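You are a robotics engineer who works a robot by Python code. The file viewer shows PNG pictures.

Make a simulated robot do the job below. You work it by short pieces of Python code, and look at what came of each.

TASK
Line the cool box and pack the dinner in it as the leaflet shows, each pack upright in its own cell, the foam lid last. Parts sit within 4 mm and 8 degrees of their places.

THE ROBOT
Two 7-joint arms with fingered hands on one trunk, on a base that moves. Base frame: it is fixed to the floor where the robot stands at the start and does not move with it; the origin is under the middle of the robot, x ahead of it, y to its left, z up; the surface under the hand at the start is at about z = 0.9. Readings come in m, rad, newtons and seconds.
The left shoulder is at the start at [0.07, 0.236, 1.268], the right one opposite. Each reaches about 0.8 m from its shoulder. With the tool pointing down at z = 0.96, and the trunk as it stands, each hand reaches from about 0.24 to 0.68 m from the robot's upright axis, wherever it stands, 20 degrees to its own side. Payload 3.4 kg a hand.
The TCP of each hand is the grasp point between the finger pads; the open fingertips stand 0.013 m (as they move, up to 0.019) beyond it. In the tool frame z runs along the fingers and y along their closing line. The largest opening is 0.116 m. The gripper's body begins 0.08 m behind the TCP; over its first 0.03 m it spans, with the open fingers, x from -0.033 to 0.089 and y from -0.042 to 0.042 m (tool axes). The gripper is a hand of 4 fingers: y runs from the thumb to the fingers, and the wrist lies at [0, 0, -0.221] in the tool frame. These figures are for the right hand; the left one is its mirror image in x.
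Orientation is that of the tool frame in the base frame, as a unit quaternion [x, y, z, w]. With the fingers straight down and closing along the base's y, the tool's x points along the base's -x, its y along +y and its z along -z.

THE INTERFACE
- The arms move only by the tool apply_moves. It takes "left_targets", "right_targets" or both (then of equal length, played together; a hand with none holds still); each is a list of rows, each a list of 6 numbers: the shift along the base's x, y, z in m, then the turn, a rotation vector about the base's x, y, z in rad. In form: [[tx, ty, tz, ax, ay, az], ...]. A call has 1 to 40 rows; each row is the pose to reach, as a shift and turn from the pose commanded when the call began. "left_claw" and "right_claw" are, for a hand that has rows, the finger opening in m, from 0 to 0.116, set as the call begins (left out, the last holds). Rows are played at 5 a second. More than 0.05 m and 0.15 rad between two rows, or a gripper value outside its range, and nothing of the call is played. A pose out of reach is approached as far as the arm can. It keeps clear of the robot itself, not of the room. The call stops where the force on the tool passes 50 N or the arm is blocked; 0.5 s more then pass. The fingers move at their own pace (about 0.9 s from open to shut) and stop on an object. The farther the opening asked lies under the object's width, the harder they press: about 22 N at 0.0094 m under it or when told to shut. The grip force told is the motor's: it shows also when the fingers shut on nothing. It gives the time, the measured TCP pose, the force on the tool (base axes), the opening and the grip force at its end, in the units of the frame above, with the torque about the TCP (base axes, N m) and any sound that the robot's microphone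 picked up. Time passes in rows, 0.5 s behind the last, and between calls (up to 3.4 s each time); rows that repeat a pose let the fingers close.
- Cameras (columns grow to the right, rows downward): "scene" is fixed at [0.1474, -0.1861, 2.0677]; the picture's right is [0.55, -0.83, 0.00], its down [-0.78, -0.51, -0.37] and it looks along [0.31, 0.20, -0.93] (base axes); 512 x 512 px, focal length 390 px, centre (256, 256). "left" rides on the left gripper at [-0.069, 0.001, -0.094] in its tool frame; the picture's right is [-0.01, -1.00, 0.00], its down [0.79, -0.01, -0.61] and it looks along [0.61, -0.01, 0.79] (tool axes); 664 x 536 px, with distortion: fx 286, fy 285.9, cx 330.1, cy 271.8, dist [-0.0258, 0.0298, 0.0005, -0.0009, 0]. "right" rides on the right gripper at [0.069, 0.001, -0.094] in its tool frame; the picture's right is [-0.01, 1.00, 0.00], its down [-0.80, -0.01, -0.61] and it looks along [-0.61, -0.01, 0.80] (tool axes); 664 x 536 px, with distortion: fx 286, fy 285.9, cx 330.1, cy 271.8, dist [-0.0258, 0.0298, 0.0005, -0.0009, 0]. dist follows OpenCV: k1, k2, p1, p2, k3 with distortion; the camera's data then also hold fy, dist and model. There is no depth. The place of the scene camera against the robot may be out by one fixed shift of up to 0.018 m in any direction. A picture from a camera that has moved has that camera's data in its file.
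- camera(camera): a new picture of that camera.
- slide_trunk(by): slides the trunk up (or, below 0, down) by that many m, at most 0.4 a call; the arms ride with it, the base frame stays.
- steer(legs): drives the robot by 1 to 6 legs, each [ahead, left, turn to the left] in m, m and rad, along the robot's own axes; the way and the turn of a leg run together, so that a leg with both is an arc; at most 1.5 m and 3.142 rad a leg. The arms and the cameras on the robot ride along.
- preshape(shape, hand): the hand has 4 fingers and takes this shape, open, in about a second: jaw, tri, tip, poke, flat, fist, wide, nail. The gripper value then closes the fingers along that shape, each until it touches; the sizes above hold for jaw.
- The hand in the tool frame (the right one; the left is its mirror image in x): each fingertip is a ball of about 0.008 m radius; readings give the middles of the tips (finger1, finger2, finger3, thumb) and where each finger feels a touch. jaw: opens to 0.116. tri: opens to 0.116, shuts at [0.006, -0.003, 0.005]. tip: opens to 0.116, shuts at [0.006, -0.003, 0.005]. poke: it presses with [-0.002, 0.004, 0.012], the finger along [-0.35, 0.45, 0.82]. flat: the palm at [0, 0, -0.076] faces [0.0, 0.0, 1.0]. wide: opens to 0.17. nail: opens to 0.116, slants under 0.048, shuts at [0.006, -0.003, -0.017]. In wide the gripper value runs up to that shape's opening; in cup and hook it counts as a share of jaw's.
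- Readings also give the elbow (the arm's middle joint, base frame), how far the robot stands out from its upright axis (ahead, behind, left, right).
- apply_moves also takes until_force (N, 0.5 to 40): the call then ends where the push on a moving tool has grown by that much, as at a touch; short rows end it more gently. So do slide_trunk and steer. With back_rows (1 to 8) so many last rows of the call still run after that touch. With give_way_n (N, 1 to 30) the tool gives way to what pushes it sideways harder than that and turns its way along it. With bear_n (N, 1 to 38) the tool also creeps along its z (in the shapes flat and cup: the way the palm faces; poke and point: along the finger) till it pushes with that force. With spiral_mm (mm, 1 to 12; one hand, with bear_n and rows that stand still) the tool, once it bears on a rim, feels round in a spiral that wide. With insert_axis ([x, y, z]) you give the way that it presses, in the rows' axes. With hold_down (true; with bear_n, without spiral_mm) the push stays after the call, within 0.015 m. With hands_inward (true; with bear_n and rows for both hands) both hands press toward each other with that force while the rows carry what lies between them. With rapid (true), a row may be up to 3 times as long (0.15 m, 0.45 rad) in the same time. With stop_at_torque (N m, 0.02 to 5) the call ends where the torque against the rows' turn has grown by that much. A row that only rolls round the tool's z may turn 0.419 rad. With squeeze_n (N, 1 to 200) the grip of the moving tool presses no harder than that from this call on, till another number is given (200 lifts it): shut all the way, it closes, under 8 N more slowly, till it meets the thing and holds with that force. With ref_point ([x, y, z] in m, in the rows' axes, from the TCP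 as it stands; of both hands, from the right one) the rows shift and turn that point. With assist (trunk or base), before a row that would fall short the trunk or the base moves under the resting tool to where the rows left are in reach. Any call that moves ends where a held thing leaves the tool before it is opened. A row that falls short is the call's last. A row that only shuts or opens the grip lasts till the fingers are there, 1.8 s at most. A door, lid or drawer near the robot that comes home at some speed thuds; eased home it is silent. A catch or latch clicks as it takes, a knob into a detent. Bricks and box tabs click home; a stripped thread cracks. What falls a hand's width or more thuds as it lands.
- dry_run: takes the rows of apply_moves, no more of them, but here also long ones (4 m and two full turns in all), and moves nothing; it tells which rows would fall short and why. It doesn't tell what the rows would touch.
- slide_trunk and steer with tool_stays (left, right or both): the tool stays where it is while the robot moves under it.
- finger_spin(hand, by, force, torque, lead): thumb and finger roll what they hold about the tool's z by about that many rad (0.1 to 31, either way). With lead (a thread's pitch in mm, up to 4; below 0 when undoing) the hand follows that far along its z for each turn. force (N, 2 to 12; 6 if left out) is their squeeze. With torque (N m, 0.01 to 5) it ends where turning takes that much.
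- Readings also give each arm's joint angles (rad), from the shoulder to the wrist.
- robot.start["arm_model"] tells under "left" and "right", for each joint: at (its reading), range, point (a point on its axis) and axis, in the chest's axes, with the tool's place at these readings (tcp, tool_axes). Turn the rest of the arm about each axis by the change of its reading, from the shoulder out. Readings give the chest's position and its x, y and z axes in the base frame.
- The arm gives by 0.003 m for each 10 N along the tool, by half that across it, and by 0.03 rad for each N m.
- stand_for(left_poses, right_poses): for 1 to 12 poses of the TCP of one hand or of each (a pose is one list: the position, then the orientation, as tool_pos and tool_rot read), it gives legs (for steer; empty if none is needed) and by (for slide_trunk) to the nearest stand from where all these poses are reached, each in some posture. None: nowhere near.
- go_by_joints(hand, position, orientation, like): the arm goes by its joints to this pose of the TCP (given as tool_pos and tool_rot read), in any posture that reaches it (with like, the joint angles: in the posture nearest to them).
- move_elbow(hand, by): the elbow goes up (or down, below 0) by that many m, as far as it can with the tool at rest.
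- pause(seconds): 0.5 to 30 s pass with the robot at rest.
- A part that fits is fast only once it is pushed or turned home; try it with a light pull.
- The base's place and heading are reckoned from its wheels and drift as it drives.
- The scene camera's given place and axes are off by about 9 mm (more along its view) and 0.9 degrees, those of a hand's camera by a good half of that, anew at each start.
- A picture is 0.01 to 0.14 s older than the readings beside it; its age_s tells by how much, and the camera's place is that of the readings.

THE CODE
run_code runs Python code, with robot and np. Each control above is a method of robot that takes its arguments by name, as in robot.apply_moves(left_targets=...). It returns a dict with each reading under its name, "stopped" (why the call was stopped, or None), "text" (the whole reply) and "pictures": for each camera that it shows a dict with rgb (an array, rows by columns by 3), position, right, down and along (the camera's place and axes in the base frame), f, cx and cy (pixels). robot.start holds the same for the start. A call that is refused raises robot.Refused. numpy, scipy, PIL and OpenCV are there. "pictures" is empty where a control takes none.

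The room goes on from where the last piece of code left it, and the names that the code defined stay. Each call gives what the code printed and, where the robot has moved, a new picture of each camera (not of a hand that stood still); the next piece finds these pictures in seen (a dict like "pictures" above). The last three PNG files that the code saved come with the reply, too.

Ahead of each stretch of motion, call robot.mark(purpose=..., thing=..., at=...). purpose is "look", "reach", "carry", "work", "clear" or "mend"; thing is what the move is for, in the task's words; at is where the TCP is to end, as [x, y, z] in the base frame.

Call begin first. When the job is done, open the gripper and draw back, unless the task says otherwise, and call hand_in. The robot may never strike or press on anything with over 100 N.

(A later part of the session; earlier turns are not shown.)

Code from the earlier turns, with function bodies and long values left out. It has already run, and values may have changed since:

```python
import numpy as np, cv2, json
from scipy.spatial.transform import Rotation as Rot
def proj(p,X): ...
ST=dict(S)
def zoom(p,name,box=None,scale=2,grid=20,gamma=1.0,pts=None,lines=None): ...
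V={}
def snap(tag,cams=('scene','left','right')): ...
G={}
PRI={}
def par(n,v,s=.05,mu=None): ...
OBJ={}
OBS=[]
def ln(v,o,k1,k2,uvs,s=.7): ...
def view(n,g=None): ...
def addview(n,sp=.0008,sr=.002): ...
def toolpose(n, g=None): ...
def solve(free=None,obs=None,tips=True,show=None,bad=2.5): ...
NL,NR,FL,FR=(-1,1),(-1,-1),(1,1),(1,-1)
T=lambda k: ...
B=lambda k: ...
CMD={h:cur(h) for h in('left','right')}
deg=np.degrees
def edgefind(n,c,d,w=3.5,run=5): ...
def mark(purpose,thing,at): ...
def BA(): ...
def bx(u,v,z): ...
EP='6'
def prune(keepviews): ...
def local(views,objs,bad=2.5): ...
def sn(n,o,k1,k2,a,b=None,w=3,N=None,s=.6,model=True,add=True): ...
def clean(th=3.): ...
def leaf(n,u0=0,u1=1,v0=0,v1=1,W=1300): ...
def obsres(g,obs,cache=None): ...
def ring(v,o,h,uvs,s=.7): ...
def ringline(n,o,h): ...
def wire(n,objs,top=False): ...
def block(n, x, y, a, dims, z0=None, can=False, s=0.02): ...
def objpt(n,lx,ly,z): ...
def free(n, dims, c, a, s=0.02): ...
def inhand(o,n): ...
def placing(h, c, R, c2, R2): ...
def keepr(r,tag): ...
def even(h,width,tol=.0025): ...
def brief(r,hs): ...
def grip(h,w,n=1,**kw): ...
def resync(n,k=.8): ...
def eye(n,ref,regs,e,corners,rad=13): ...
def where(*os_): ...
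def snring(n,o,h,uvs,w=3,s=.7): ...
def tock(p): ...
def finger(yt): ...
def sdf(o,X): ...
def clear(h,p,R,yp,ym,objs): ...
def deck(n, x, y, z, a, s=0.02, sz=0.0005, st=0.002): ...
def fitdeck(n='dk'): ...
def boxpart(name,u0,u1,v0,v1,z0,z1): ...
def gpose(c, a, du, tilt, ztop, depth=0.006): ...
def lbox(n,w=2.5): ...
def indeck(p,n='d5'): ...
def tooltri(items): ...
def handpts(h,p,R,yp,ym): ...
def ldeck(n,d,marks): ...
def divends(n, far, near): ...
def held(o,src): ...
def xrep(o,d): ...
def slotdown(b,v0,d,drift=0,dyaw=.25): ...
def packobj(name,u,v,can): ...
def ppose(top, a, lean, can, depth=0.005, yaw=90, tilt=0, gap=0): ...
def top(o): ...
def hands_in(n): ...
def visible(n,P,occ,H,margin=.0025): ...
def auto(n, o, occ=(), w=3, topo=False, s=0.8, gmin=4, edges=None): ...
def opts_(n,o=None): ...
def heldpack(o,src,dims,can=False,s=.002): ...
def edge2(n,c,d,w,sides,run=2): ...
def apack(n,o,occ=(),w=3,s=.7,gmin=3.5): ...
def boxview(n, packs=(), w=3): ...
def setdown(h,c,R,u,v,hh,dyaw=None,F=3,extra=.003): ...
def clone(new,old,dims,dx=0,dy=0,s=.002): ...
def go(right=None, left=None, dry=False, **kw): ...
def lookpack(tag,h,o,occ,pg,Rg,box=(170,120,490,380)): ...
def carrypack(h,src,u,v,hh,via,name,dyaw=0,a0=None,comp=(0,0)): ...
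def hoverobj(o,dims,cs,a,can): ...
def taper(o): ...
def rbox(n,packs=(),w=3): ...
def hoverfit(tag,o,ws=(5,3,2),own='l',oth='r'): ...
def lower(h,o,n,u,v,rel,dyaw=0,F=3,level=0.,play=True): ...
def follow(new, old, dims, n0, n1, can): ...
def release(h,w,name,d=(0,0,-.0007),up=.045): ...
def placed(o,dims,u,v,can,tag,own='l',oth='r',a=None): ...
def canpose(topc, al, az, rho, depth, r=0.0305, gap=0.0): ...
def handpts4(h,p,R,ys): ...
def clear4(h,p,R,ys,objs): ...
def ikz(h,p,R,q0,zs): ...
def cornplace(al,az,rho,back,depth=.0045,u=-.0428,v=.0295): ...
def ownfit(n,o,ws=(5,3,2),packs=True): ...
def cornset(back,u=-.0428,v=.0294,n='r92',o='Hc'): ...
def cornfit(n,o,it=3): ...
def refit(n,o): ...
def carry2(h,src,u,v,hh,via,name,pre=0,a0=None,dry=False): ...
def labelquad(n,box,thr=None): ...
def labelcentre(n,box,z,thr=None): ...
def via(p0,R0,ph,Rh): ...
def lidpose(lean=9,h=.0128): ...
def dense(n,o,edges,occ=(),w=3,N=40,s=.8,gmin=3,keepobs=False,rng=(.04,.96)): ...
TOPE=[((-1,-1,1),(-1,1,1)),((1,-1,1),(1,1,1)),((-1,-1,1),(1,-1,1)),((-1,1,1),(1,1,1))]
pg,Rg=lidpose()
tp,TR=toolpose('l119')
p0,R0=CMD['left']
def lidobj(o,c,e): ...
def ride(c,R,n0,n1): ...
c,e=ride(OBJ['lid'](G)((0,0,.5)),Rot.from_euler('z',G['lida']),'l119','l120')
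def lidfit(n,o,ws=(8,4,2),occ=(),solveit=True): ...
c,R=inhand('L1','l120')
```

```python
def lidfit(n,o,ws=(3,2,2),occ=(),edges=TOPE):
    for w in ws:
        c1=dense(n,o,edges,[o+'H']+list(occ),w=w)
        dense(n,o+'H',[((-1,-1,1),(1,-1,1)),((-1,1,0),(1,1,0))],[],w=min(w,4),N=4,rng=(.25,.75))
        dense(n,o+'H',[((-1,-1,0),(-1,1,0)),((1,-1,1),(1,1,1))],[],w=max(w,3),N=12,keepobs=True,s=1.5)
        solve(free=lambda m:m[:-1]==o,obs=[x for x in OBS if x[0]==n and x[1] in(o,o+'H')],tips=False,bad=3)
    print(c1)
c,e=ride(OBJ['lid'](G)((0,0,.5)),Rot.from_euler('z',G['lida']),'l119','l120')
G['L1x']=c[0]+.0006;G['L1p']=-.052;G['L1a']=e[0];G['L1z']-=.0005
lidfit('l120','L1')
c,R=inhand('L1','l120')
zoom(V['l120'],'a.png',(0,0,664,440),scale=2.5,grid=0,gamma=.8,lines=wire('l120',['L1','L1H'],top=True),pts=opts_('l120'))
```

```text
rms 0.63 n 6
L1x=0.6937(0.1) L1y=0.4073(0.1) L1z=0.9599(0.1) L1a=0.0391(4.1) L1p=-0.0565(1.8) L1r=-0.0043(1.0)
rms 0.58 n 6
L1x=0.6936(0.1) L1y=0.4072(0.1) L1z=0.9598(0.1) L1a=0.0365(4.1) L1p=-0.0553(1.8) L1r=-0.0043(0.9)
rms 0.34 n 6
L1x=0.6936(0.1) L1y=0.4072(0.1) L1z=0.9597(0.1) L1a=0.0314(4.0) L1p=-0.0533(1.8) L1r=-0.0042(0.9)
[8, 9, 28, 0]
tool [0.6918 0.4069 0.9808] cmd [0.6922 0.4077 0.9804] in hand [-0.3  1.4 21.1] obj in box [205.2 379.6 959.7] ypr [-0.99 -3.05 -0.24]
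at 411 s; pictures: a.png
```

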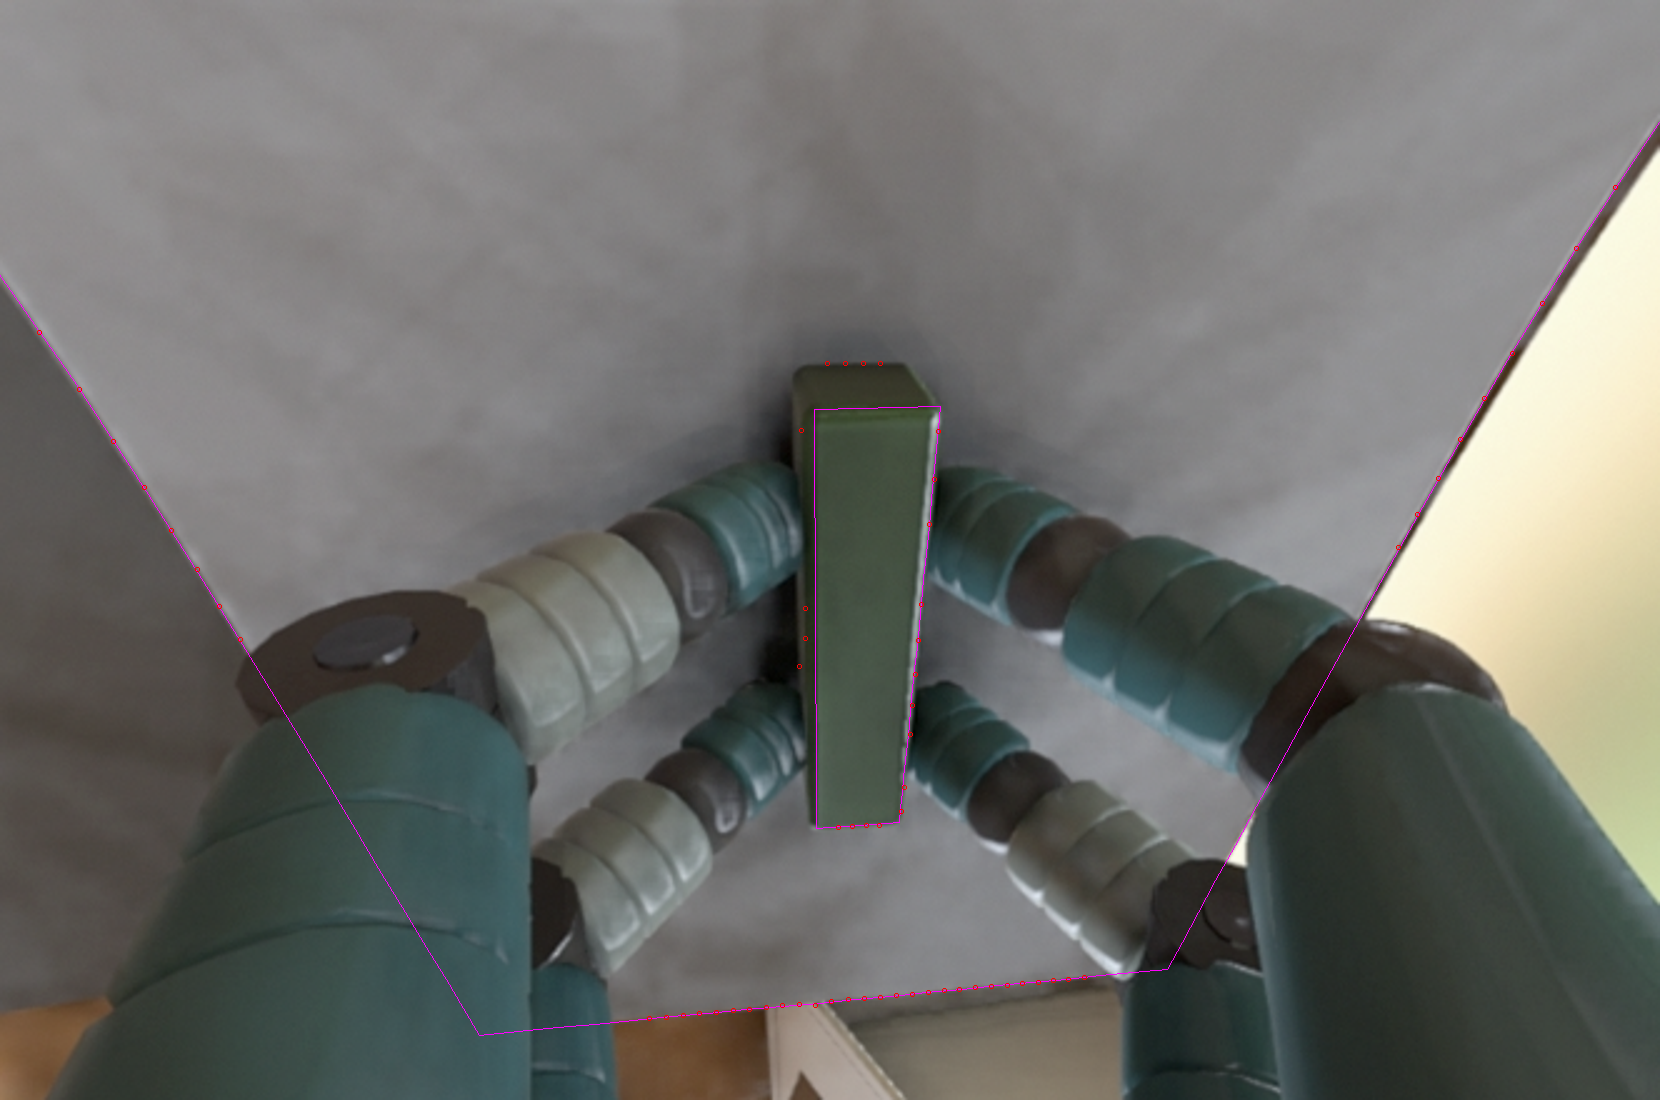

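```python
resync('l120',.8)
c=np.array([G['L1'+k] for k in 'xyz']);R=Rot.from_euler('ZYX',[G['L1a']-.002,G['L1p']-.004,G['L1r']*.5])
Rb=Rot.from_euler('z',BA())
def lidway(cc): return placing('left',c,R,cc,Rb)
W=[lidway((0.63,0.40,1.035))+(.16,),lidway((0.55,0.30,1.074))+(.2,),lidway(bx(0,.035,1.07))+(.2,),lidway(bx(0,0,1.0515))+(.09,)]
mark('carry','foam lid',W[-1][0]-[0,0,.022])
go(left=W)
snap('121');addview('l121',.0013);addview('r121',.0013)
c2,e=ride(c,R,'l120','l121');lidobj('L2',c2,e)
zoom(V['l121'],'a.png',(0,0,664,480),scale=2.5,grid=0,gamma=.8,lines=wire('l121',['L2','L2H','box'+EP],top=True))
zoom(V['r121'],'b.png',(180,200,440,430),scale=5.5,grid=0,gamma=.9,lines=wire('r121',['L2','box'+EP]))
```

```text
resync left [-0.4 -0.8  0.4] [-0.12  0.08 -0.47]
t=415.8 stopped=None
 l pos [0.5091 0.0163 1.074 ] ypr [93.3 -0.2 -5.7] F [-0.3, -0.2, -0.2] open 0.0136 grip 13.9 touch [[-0.0193, 0.0077, 0.0052], [0.0193, 0.0075, 0.0046], [0.0191, -0.0075, 0.0033], [-0.0182, -0.0079, 0.0024]]
  l meas-cmd mm [ 2.6 -1.6  1.5] deg [ 0.08 -0.19  0.04]
at 416 s; pictures: scene, left, a.png, b.png
```

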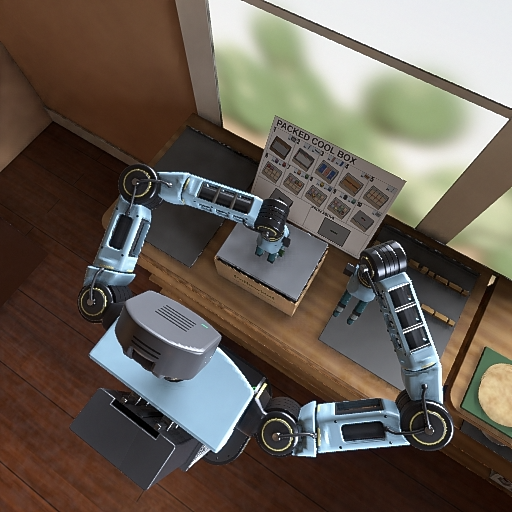

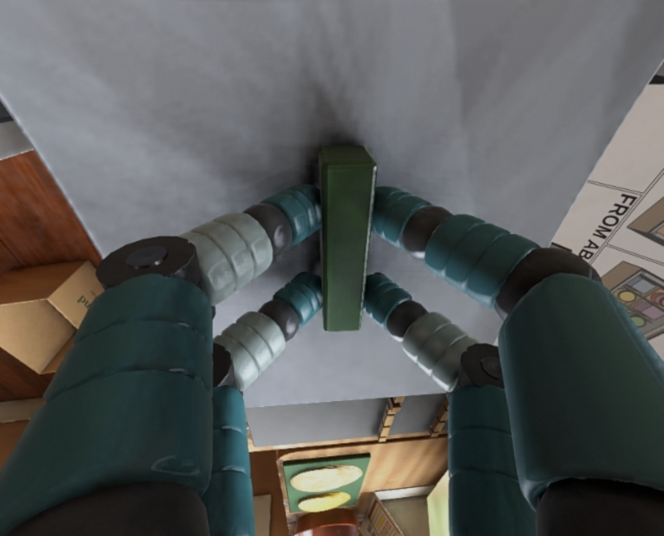

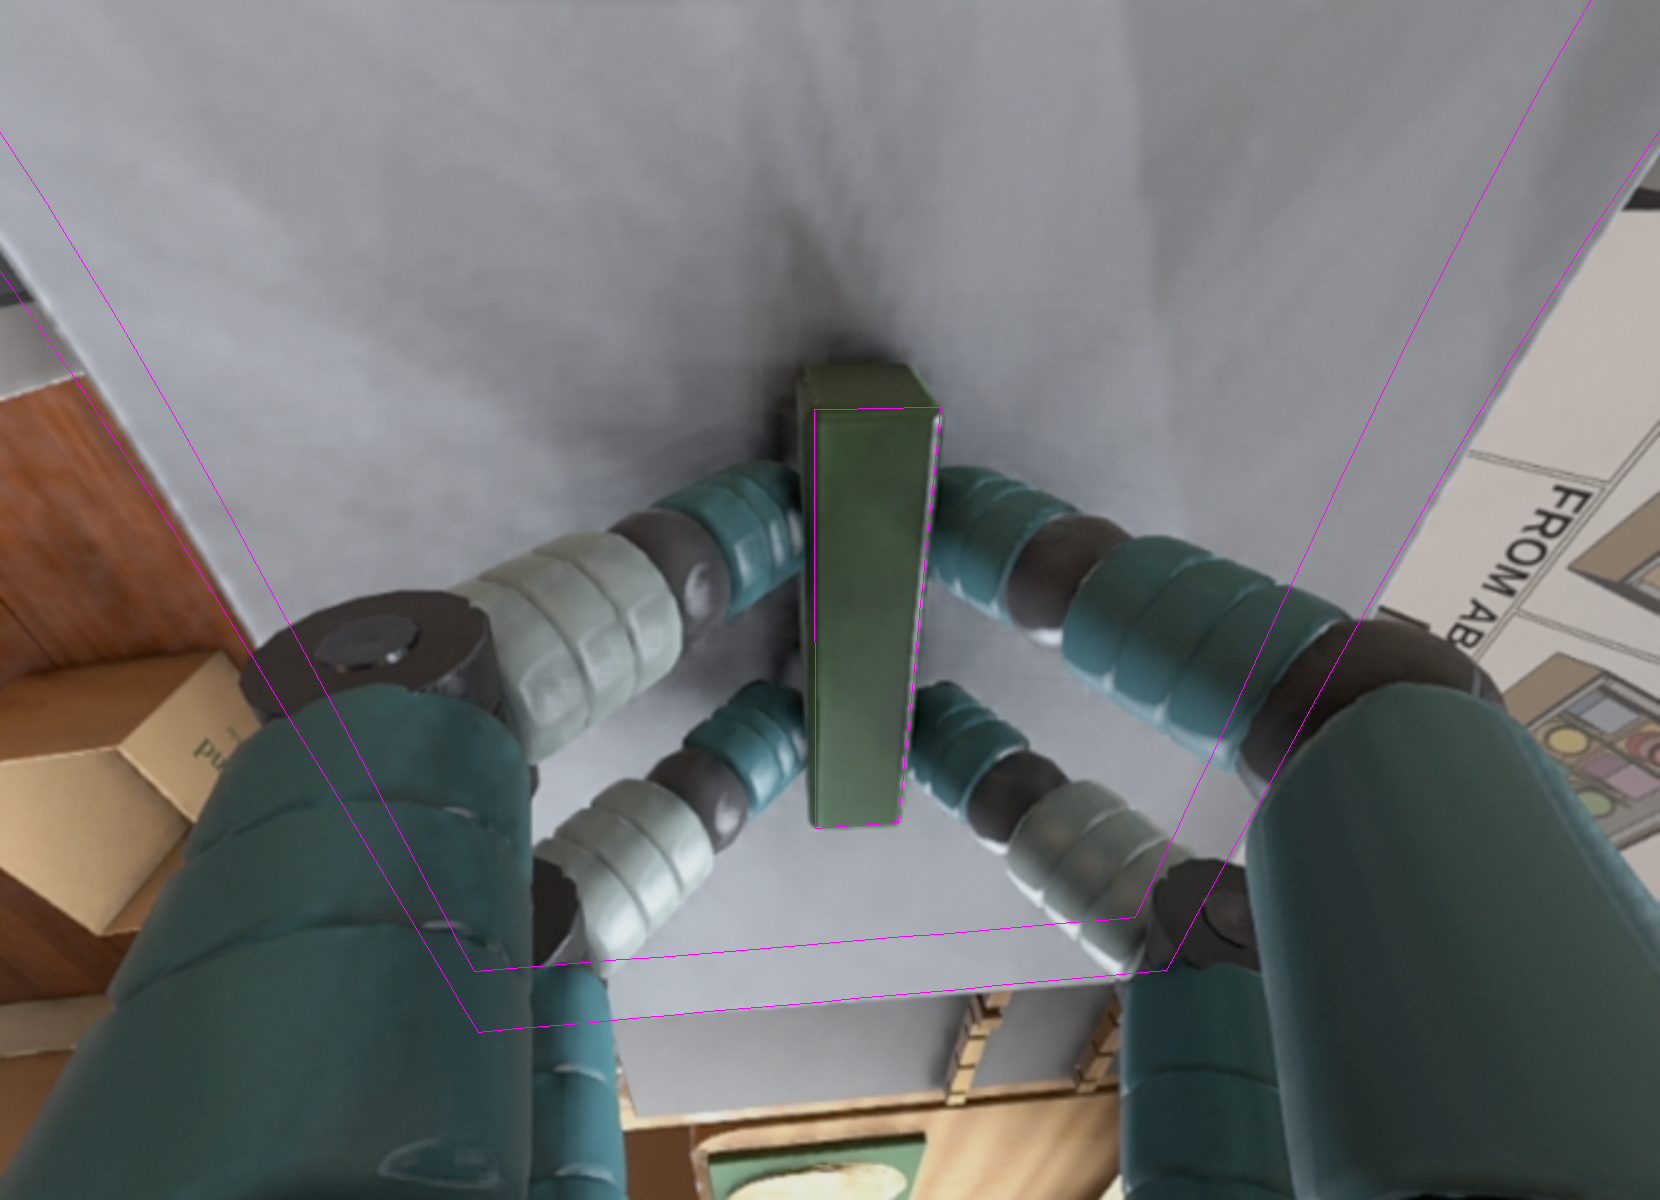

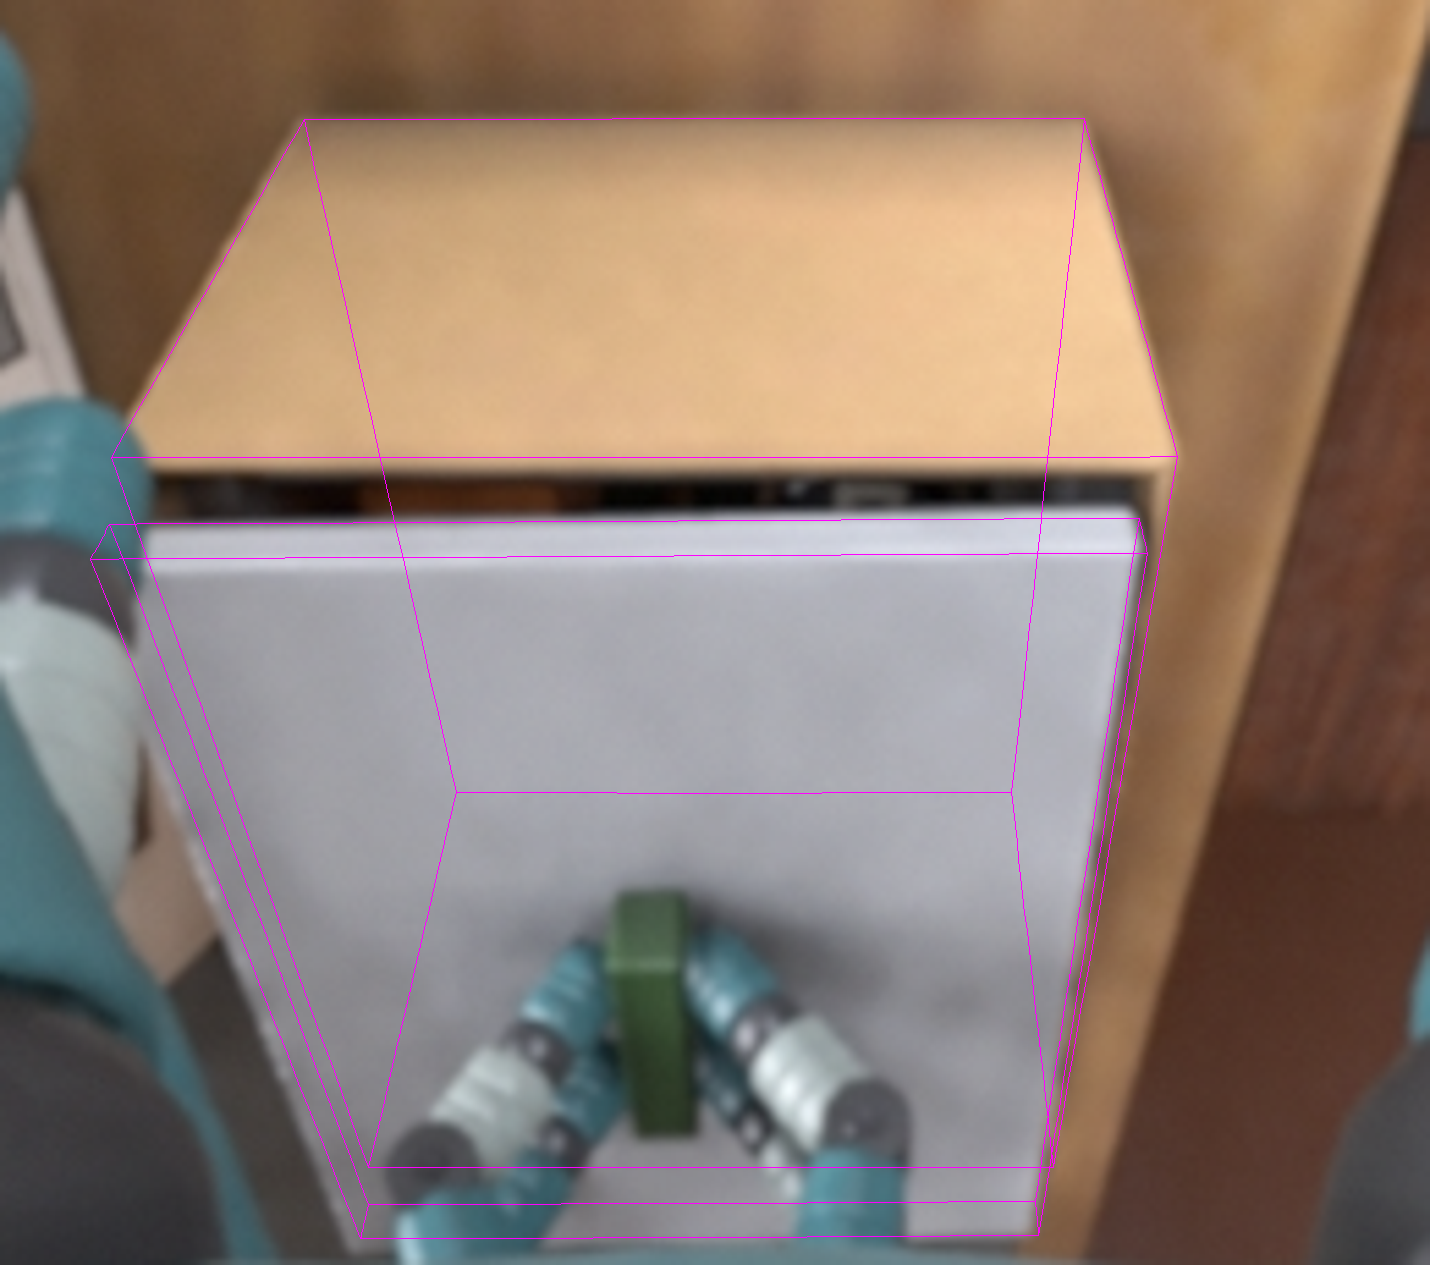

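```python
def lidboth(tag,o,ws=(8,4,2),rimtop=True):
    l,r='l'+tag,'r'+tag
    for w in ws:
        dense(l,o,TOPE,[o+'H'],w=w)
        dense(l,o+'H',[((-1,-1,1),(1,-1,1)),((-1,1,0),(1,1,0))],[],w=min(w,4),N=4,rng=(.25,.75))
        dense(l,o+'H',[((1,-1,1),(1,1,1))],[],w=3,N=12,keepobs=True,s=1.5)
        dense(r,'box'+EP,[(B(NR),B(FR)),(B(NR),T(NR)),(B(FR),T(FR)),(T(NL),T(NR))],[o],w=2.5,N=12,gmin=3)
        dense(r,o,[((-1,-1,0),(1,-1,0)),((1,-1,1),(1,1,1)),((-1,-1,1),(-1,1,1)),((-1,1,1),(1,1,1))],[o+'H'],w=min(w,3.5),N=16,gmin=3)
        dense(r,o+'H',[((-1,-1,0),(1,-1,0)),((-1,1,1),(1,1,1))],[],w=min(w,3),N=4,rng=(.25,.75),s=1.)
        solve(free=lambda m:m[:-1]==o or m.startswith(l+'_') or m.startswith(r+'_'),obs=[x for x in OBS if x[0] in(l,r)],tips=False,bad=3)
    return inhand(o,l)
G['L2p']-=.02
for i in range(6): G[f'r121_{i}']=G[f'r117_{i}']
c,R=lidboth('121','L2')
print([round(G[f'r121_{i}'],4) for i in range(6)],[round(G[f'r117_{i}'],4) for i in range(6)],[round(G[f'l121_{i}'],4) for i in range(6)])
zoom(V['l121'],'a.png',(0,0,664,480),scale=2.5,grid=0,gamma=.8,lines=wire('l121',['L2','L2H'],top=True),pts=opts_('l121'))
zoom(V['r121'],'b.png',(180,200,440,435),scale=5.5,grid=0,gamma=.9,lines=wire('r121',['L2','L2H','box'+EP]),pts=opts_('r121'))
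```

```text
rms 0.77 n 18
L2x=0.5095(0.5) L2y=0.0178(0.9) L2z=1.0523(1.0) L2a=0.0556(3.3) L2p=-0.0220(2.3) L2r=-0.0017(2.2)
rms 0.79 n 18
L2x=0.5101(0.4) L2y=0.0166(0.7) L2z=1.0535(0.8) L2a=0.0560(3.3) L2p=-0.0225(2.3) L2r=-0.0021(2.2)
rms 0.72 n 18
L2x=0.5098(0.5) L2y=0.0176(0.9) L2z=1.0521(1.0) L2a=0.0556(3.3) L2p=-0.0220(2.3) L2r=-0.0012(2.2)
tool [0.5091 0.0176 1.0734] cmd [0.5065 0.0179 1.0725] in hand [ 0.2  1.4 21.2] obj in box [   2.7   -0.6 1052.1] ypr [ 0.4  -1.26 -0.07]
[np.float64(-0.0004), np.float64(0.0003), np.float64(-0.0), np.float64(-0.0002), np.float64(-0.0003), np.float64(0.0019)] [np.float64(-0.0011), np.float64(-0.0001), np.float64(-0.0009), np.float64(-0.0008), np.float64(0.001), np.float64(0.0011)] [np.float64(0.0004), np.float64(-0.0003), np.float64(-0.0004), np.float64(0.0001), np.float64(-0.0002), np.float64(0.0003)]
at 416 s; pictures: a.png, b.png
```

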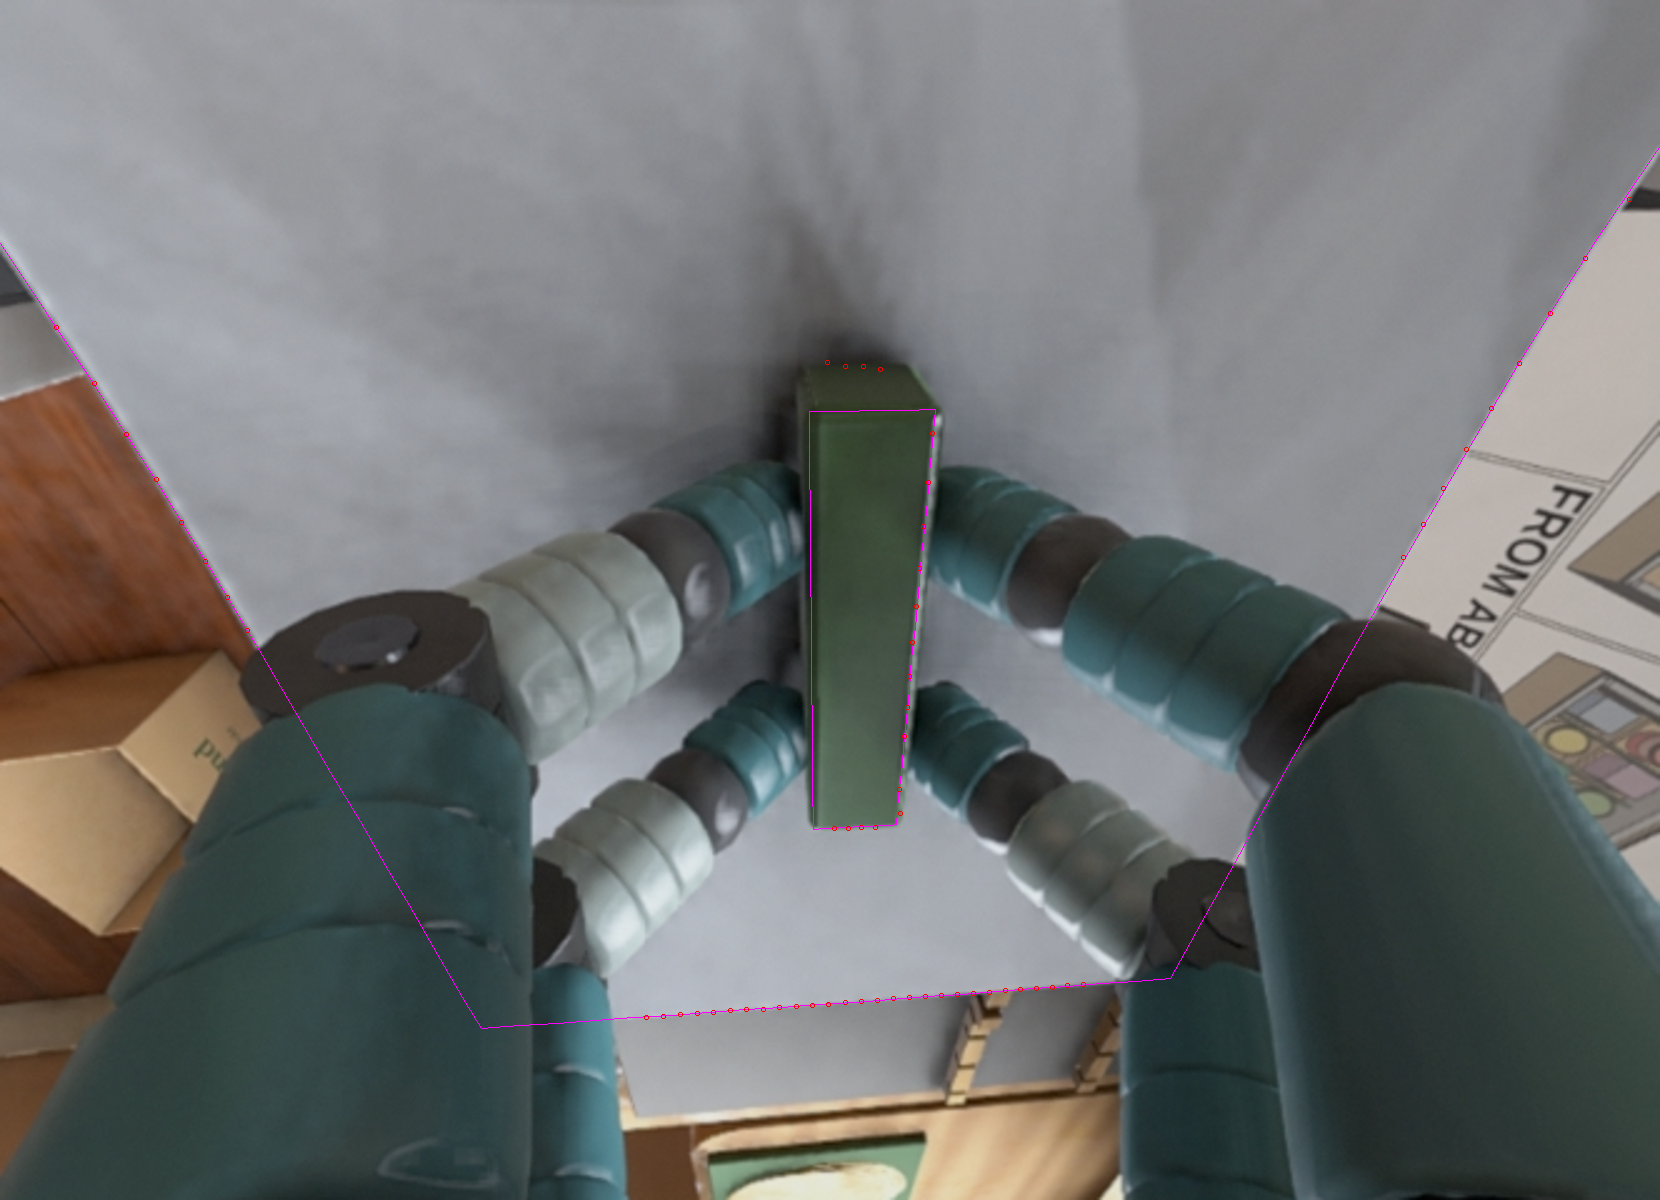

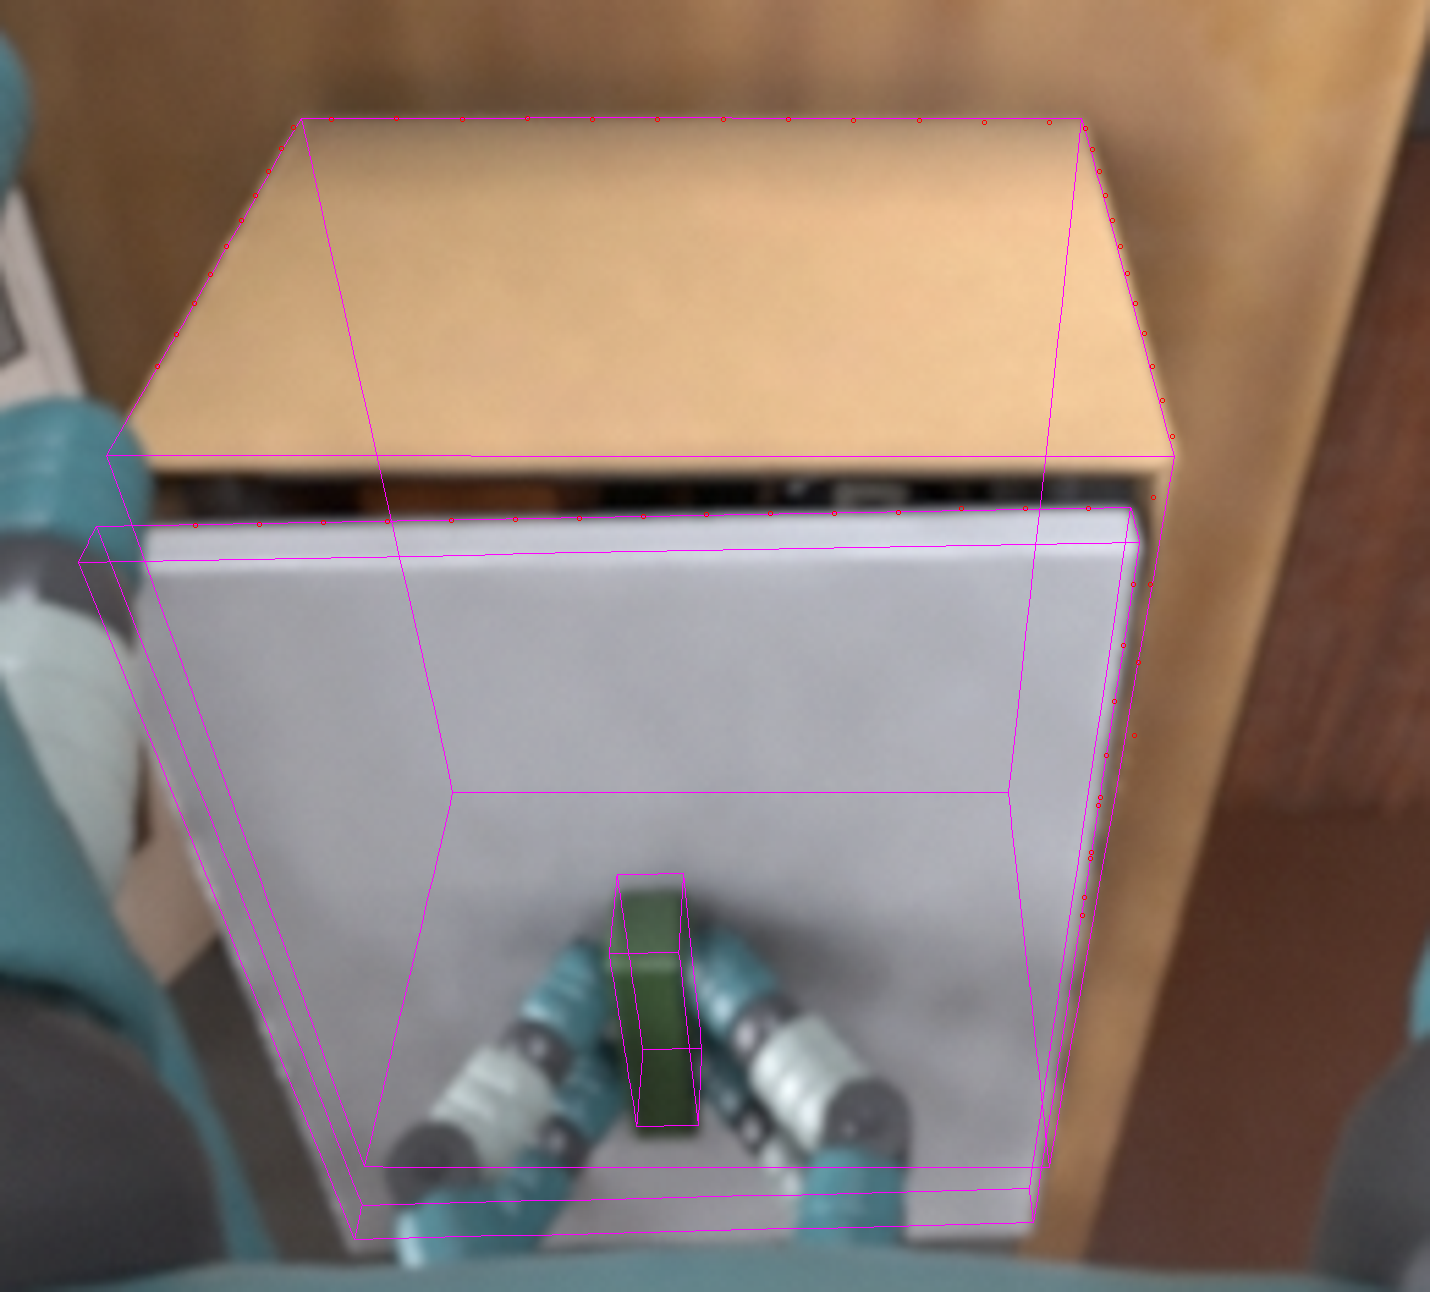

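```python
print(PRI['dH'],PRI['dW'],PRI['dL'],PRI['hH'],PRI['hL'])
def rlid(r,o,w=3):
    f=OBJ[o](G);fh=OBJ[o+'H'](G);p=view(r)
    OBS[:]=[x for x in OBS if not(x[0]==r and x[1] in(o,o+'H'))]
    for ob,ff,k1,k2,ts,s in((o,f,(-1,-1,0),(1,-1,0),np.linspace(.06,.88,14),.8),(o,f,(1,-1,1),(1,1,1),np.linspace(.32,.95,10),.8),(o,f,(-1,-1,1),(-1,1,1),np.linspace(.08,.95,12),.8),(o,f,(-1,1,1),(1,1,1),np.linspace(.03,.16,4),.8),(o+'H',fh,(-1,-1,0),(1,-1,0),[.3,.5,.7],.6),(o+'H',fh,(-1,1,1),(1,1,1),[.3,.5,.7],.6)):
        a,b=ff(k1),ff(k2);P=a+np.array(ts)[:,None]*(b-a);out=[]
        for q,q2 in zip(proj(p,P),proj(p,P+.01*(b-a))):
            e,g=edgefind(r,q,(q2-q)/np.linalg.norm(q2-q),w,run=2)
            if e is not None and g>3: out.append(e)
        if out: ln(r,ob,k1,k2,out,s)
PRI['dH']=(.011,.002);PRI['dW']=(.188,.003);PRI['dL']=(.257,.003);PRI['hH']=(.019,.002);PRI['hL']=(.07,.002)
for i in range(6): G[f'r121_{i}']=(G[f'r117_{i}']+G[f'r121_{i}'])/2
vs=('l117','l118','l119','l121','r121')
for w in(4,3,2):
    rlid('r121','L2',w)
    OBS[:]=[x for x in OBS if not(x[0]=='r121' and x[1]=='box'+EP and x[2]==T(NL))]
    solve(free=lambda m:m[:-1] in('L2','lid') or m in('dH','dW','dL','hH','hL') or any(m.startswith(v+'_') for v in vs),obs=[x for x in OBS if x[0] in vs],tips=False,bad=3)
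c,R=inhand('L2','l121')
print({v:[round(G[f'{v}_{i}']*1000,1) for i in range(6)] for v in vs})
zoom(V['r121'],'b.png',(180,200,440,435),scale=5.5,grid=0,gamma=.9,lines=wire('r121',['L2','L2H','box'+EP]),pts=opts_('r121'))
```

```text
(0.012, 0.02) (0.19, 0.02) (0.26, 0.02) (0.018, 0.02) (0.06, 0.02)
rms 0.3 n 44
dW=0.1877(0.8) dL=0.2584(1.3) dH=0.0110(0.7) hL=0.0689(0.6) hH=0.0196(0.5) lidx=0.7059(0.8) lidy=0.4084(0.8) lida=0.0385(2.1) L2x=0.5105(0.4) L2y=0.0177(1.0) L2z=1.0528(0.8) L2a=0.0543(2.7) L2p=-0.0233(2.4) L2r=0.0018(2.0)
rms 0.3 n 44
dW=0.1877(0.8) dL=0.2584(1.3) dH=0.0110(0.7) hL=0.0689(0.6) hH=0.0196(0.5) lidx=0.7059(0.8) lidy=0.4084(0.8) lida=0.0385(2.1) L2x=0.5106(0.4) L2y=0.0177(1.0) L2z=1.0528(0.8) L2a=0.0541(2.7) L2p=-0.0233(2.4) L2r=0.0018(2.0)
rms 0.3 n 44
dW=0.1877(0.8) dL=0.2584(1.3) dH=0.0110(0.7) hL=0.0689(0.6) hH=0.0196(0.5) lidx=0.7059(0.8) lidy=0.4084(0.8) lida=0.0385(2.1) L2x=0.5106(0.4) L2y=0.0177(1.0) L2z=1.0528(0.8) L2a=0.0541(2.7) L2p=-0.0233(2.4) L2r=0.0018(2.0)
tool [0.51   0.0172 1.0744] cmd [0.5065 0.0179 1.0725] in hand [-0.4  1.6 21.6] obj in box [   3.4   -0.6 1052.8] ypr [ 0.32 -1.33  0.1 ]
{'l117': [np.float64(0.8), np.float64(0.3), np.float64(0.9), np.float64(-1.5), np.float64(-0.6), np.float64(-0.5)], 'l118': [np.float64(0.2), np.float64(-0.2), np.float64(1.6), np.float64(-0.4), np.float64(-0.3), np.float64(0.4)], 'l119': [np.float64(-1.0), np.float64(-0.1), np.float64(0.6), np.float64(-0.2), np.float64(1.0), np.float64(0.1)], 'l121': [np.float64(1.3), np.float64(-0.8), np.float64(0.6), np.float64(0.1), np.float64(-0.7), np.float64(-0.1)], 'r121': [np.float64(-0.1), np.float64(1.1), np.float64(-1.6), np.float64(-0.9), np.float64(0.3), np.float64(1.3)]}
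at 416 s; pictures: b.png
```

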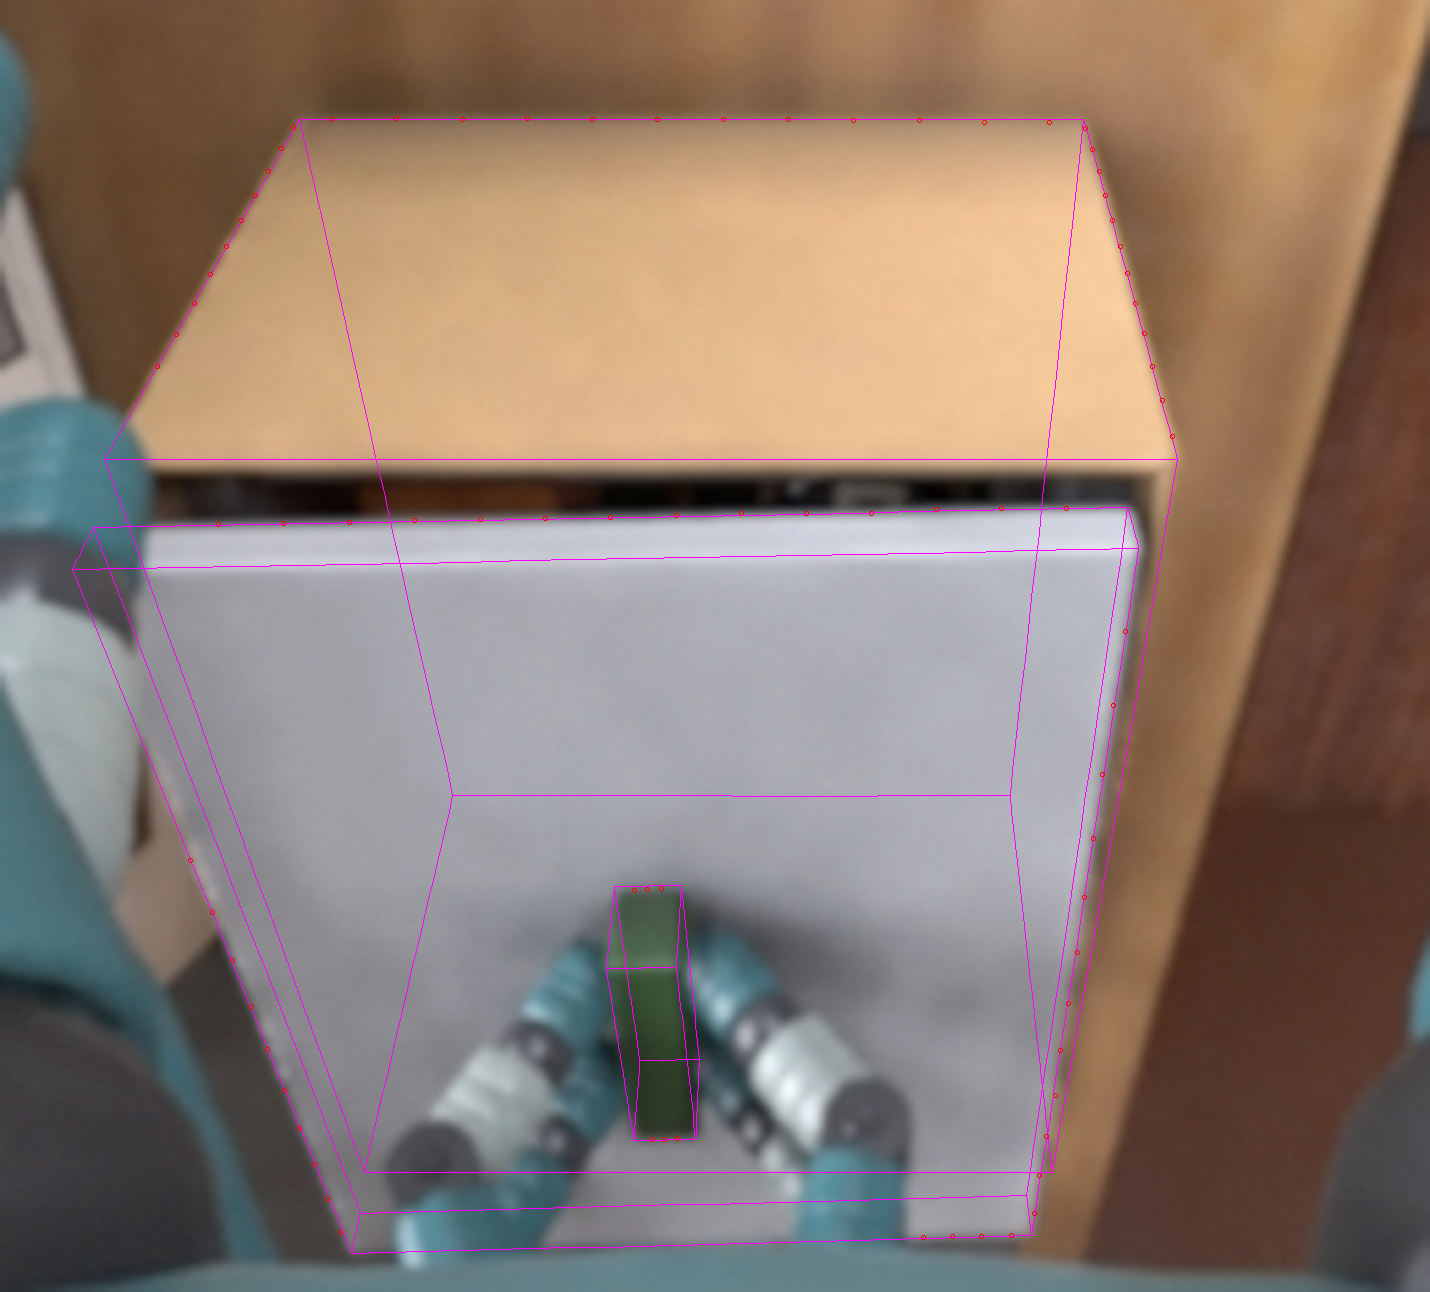

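```python
def lidmove(o,n,cc,kr=1.,gain=(1,1,1)):
    c=np.array([G[o+k] for k in 'xyz']);R=Rot.from_euler('ZYX',[G[o+'a'],G[o+'p'],G[o+'r']]);tp,TR=toolpose(n)
    D=Rot.from_rotvec(kr*(Rot.from_euler('z',BA())*R.inv()).as_rotvec());tp2=np.array(cc)+D.apply(tp-c);p0,R0=CMD['left']
    return p0+(tp2-tp)*gain,D*R0
p1,R1=lidmove('L2','l121',bx(.0003,-.0002,1.0395+G['dH']/2))
go(left=[(p1,R1,.02)],sm=.2)
snap('122');addview('l122',.0013);addview('r122',.0013)
c2,e=ride(np.array([G['L2'+k] for k in 'xyz']),Rot.from_euler('ZYX',[G['L2a'],G['L2p'],G['L2r']]),'l121','l122');lidobj('L3',c2,e)
def lidboth(tag,o,prev,ws=(5,3,2)):
    l,r='l'+tag,'r'+tag
    for i in range(6): G[f'{r}_{i}']=G[f'r{prev}_{i}']
    for w in ws:
        dense(l,o,TOPE,[o+'H'],w=w)
        dense(l,o+'H',[((-1,-1,1),(1,-1,1)),((-1,1,0),(1,1,0))],[],w=min(w,4),N=4,rng=(.25,.75))
        dense(r,'box'+EP,[(B(NR),B(FR)),(B(NR),T(NR)),(B(FR),T(FR))],[o],w=2.5,N=12,gmin=3)
        rlid(r,o,min(w,3))
        solve(free=lambda m:m[:-1]==o or m.startswith(l+'_') or m.startswith(r+'_'),obs=[x for x in OBS if x[0] in(l,r)],tips=False,bad=3)
    return inhand(o,l)
c,R=lidboth('122','L3','121')
zoom(V['r122'],'b.png',(180,200,440,435),scale=5.5,grid=0,gamma=.9,lines=wire('r122',['L3','L3H','box'+EP]),pts=opts_('r122'))
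zoom(V['r122'],'a.png',(180,260,440,435),scale=6.5,grid=0,gamma=.9)
zoom(V['s122'],'c.png',(205,200,340,325),scale=9,grid=0,gamma=.9)
```

```text
t=417.0 stopped=None
 l pos [0.5036 0.0173 1.0669] ypr [92.8 -0.1 -4.4] F [0.2, -1.2, 0.3] open 0.0136 grip 14.3 touch [[-0.0192, 0.0081, 0.0041], [0.0191, 0.0075, 0.0054], [0.0189, -0.0076, 0.0027], [-0.0186, -0.008, 0.0025]]
  l meas-cmd mm [-0.3 -0.9  2.2] deg [ 0.07 -0.23 -0.05]
rms 0.29 n 18
L3x=0.5073(0.4) L3y=0.0186(0.6) L3z=1.0455(0.7) L3a=0.0448(2.8) L3p=0.0013(3.1) L3r=-0.0018(1.9)
rms 0.3 n 18
L3x=0.5073(0.4) L3y=0.0186(0.6) L3z=1.0456(0.7) L3a=0.0448(2.8) L3p=0.0013(3.1) L3r=-0.0016(1.9)
rms 0.3 n 18
L3x=0.5072(0.4) L3y=0.0186(0.6) L3z=1.0456(0.7) L3a=0.0447(2.8) L3p=0.0013(3.1) L3r=-0.0016(1.9)
tool [0.5069 0.0182 1.0672] cmd [0.5039 0.0182 1.0647] in hand [-0.3  1.3 21.6] obj in box [   0.2    0.5 1045.6] ypr [-0.22  0.07 -0.09]
at 417 s; pictures: scene, left, b.png, a.png, c.png
```

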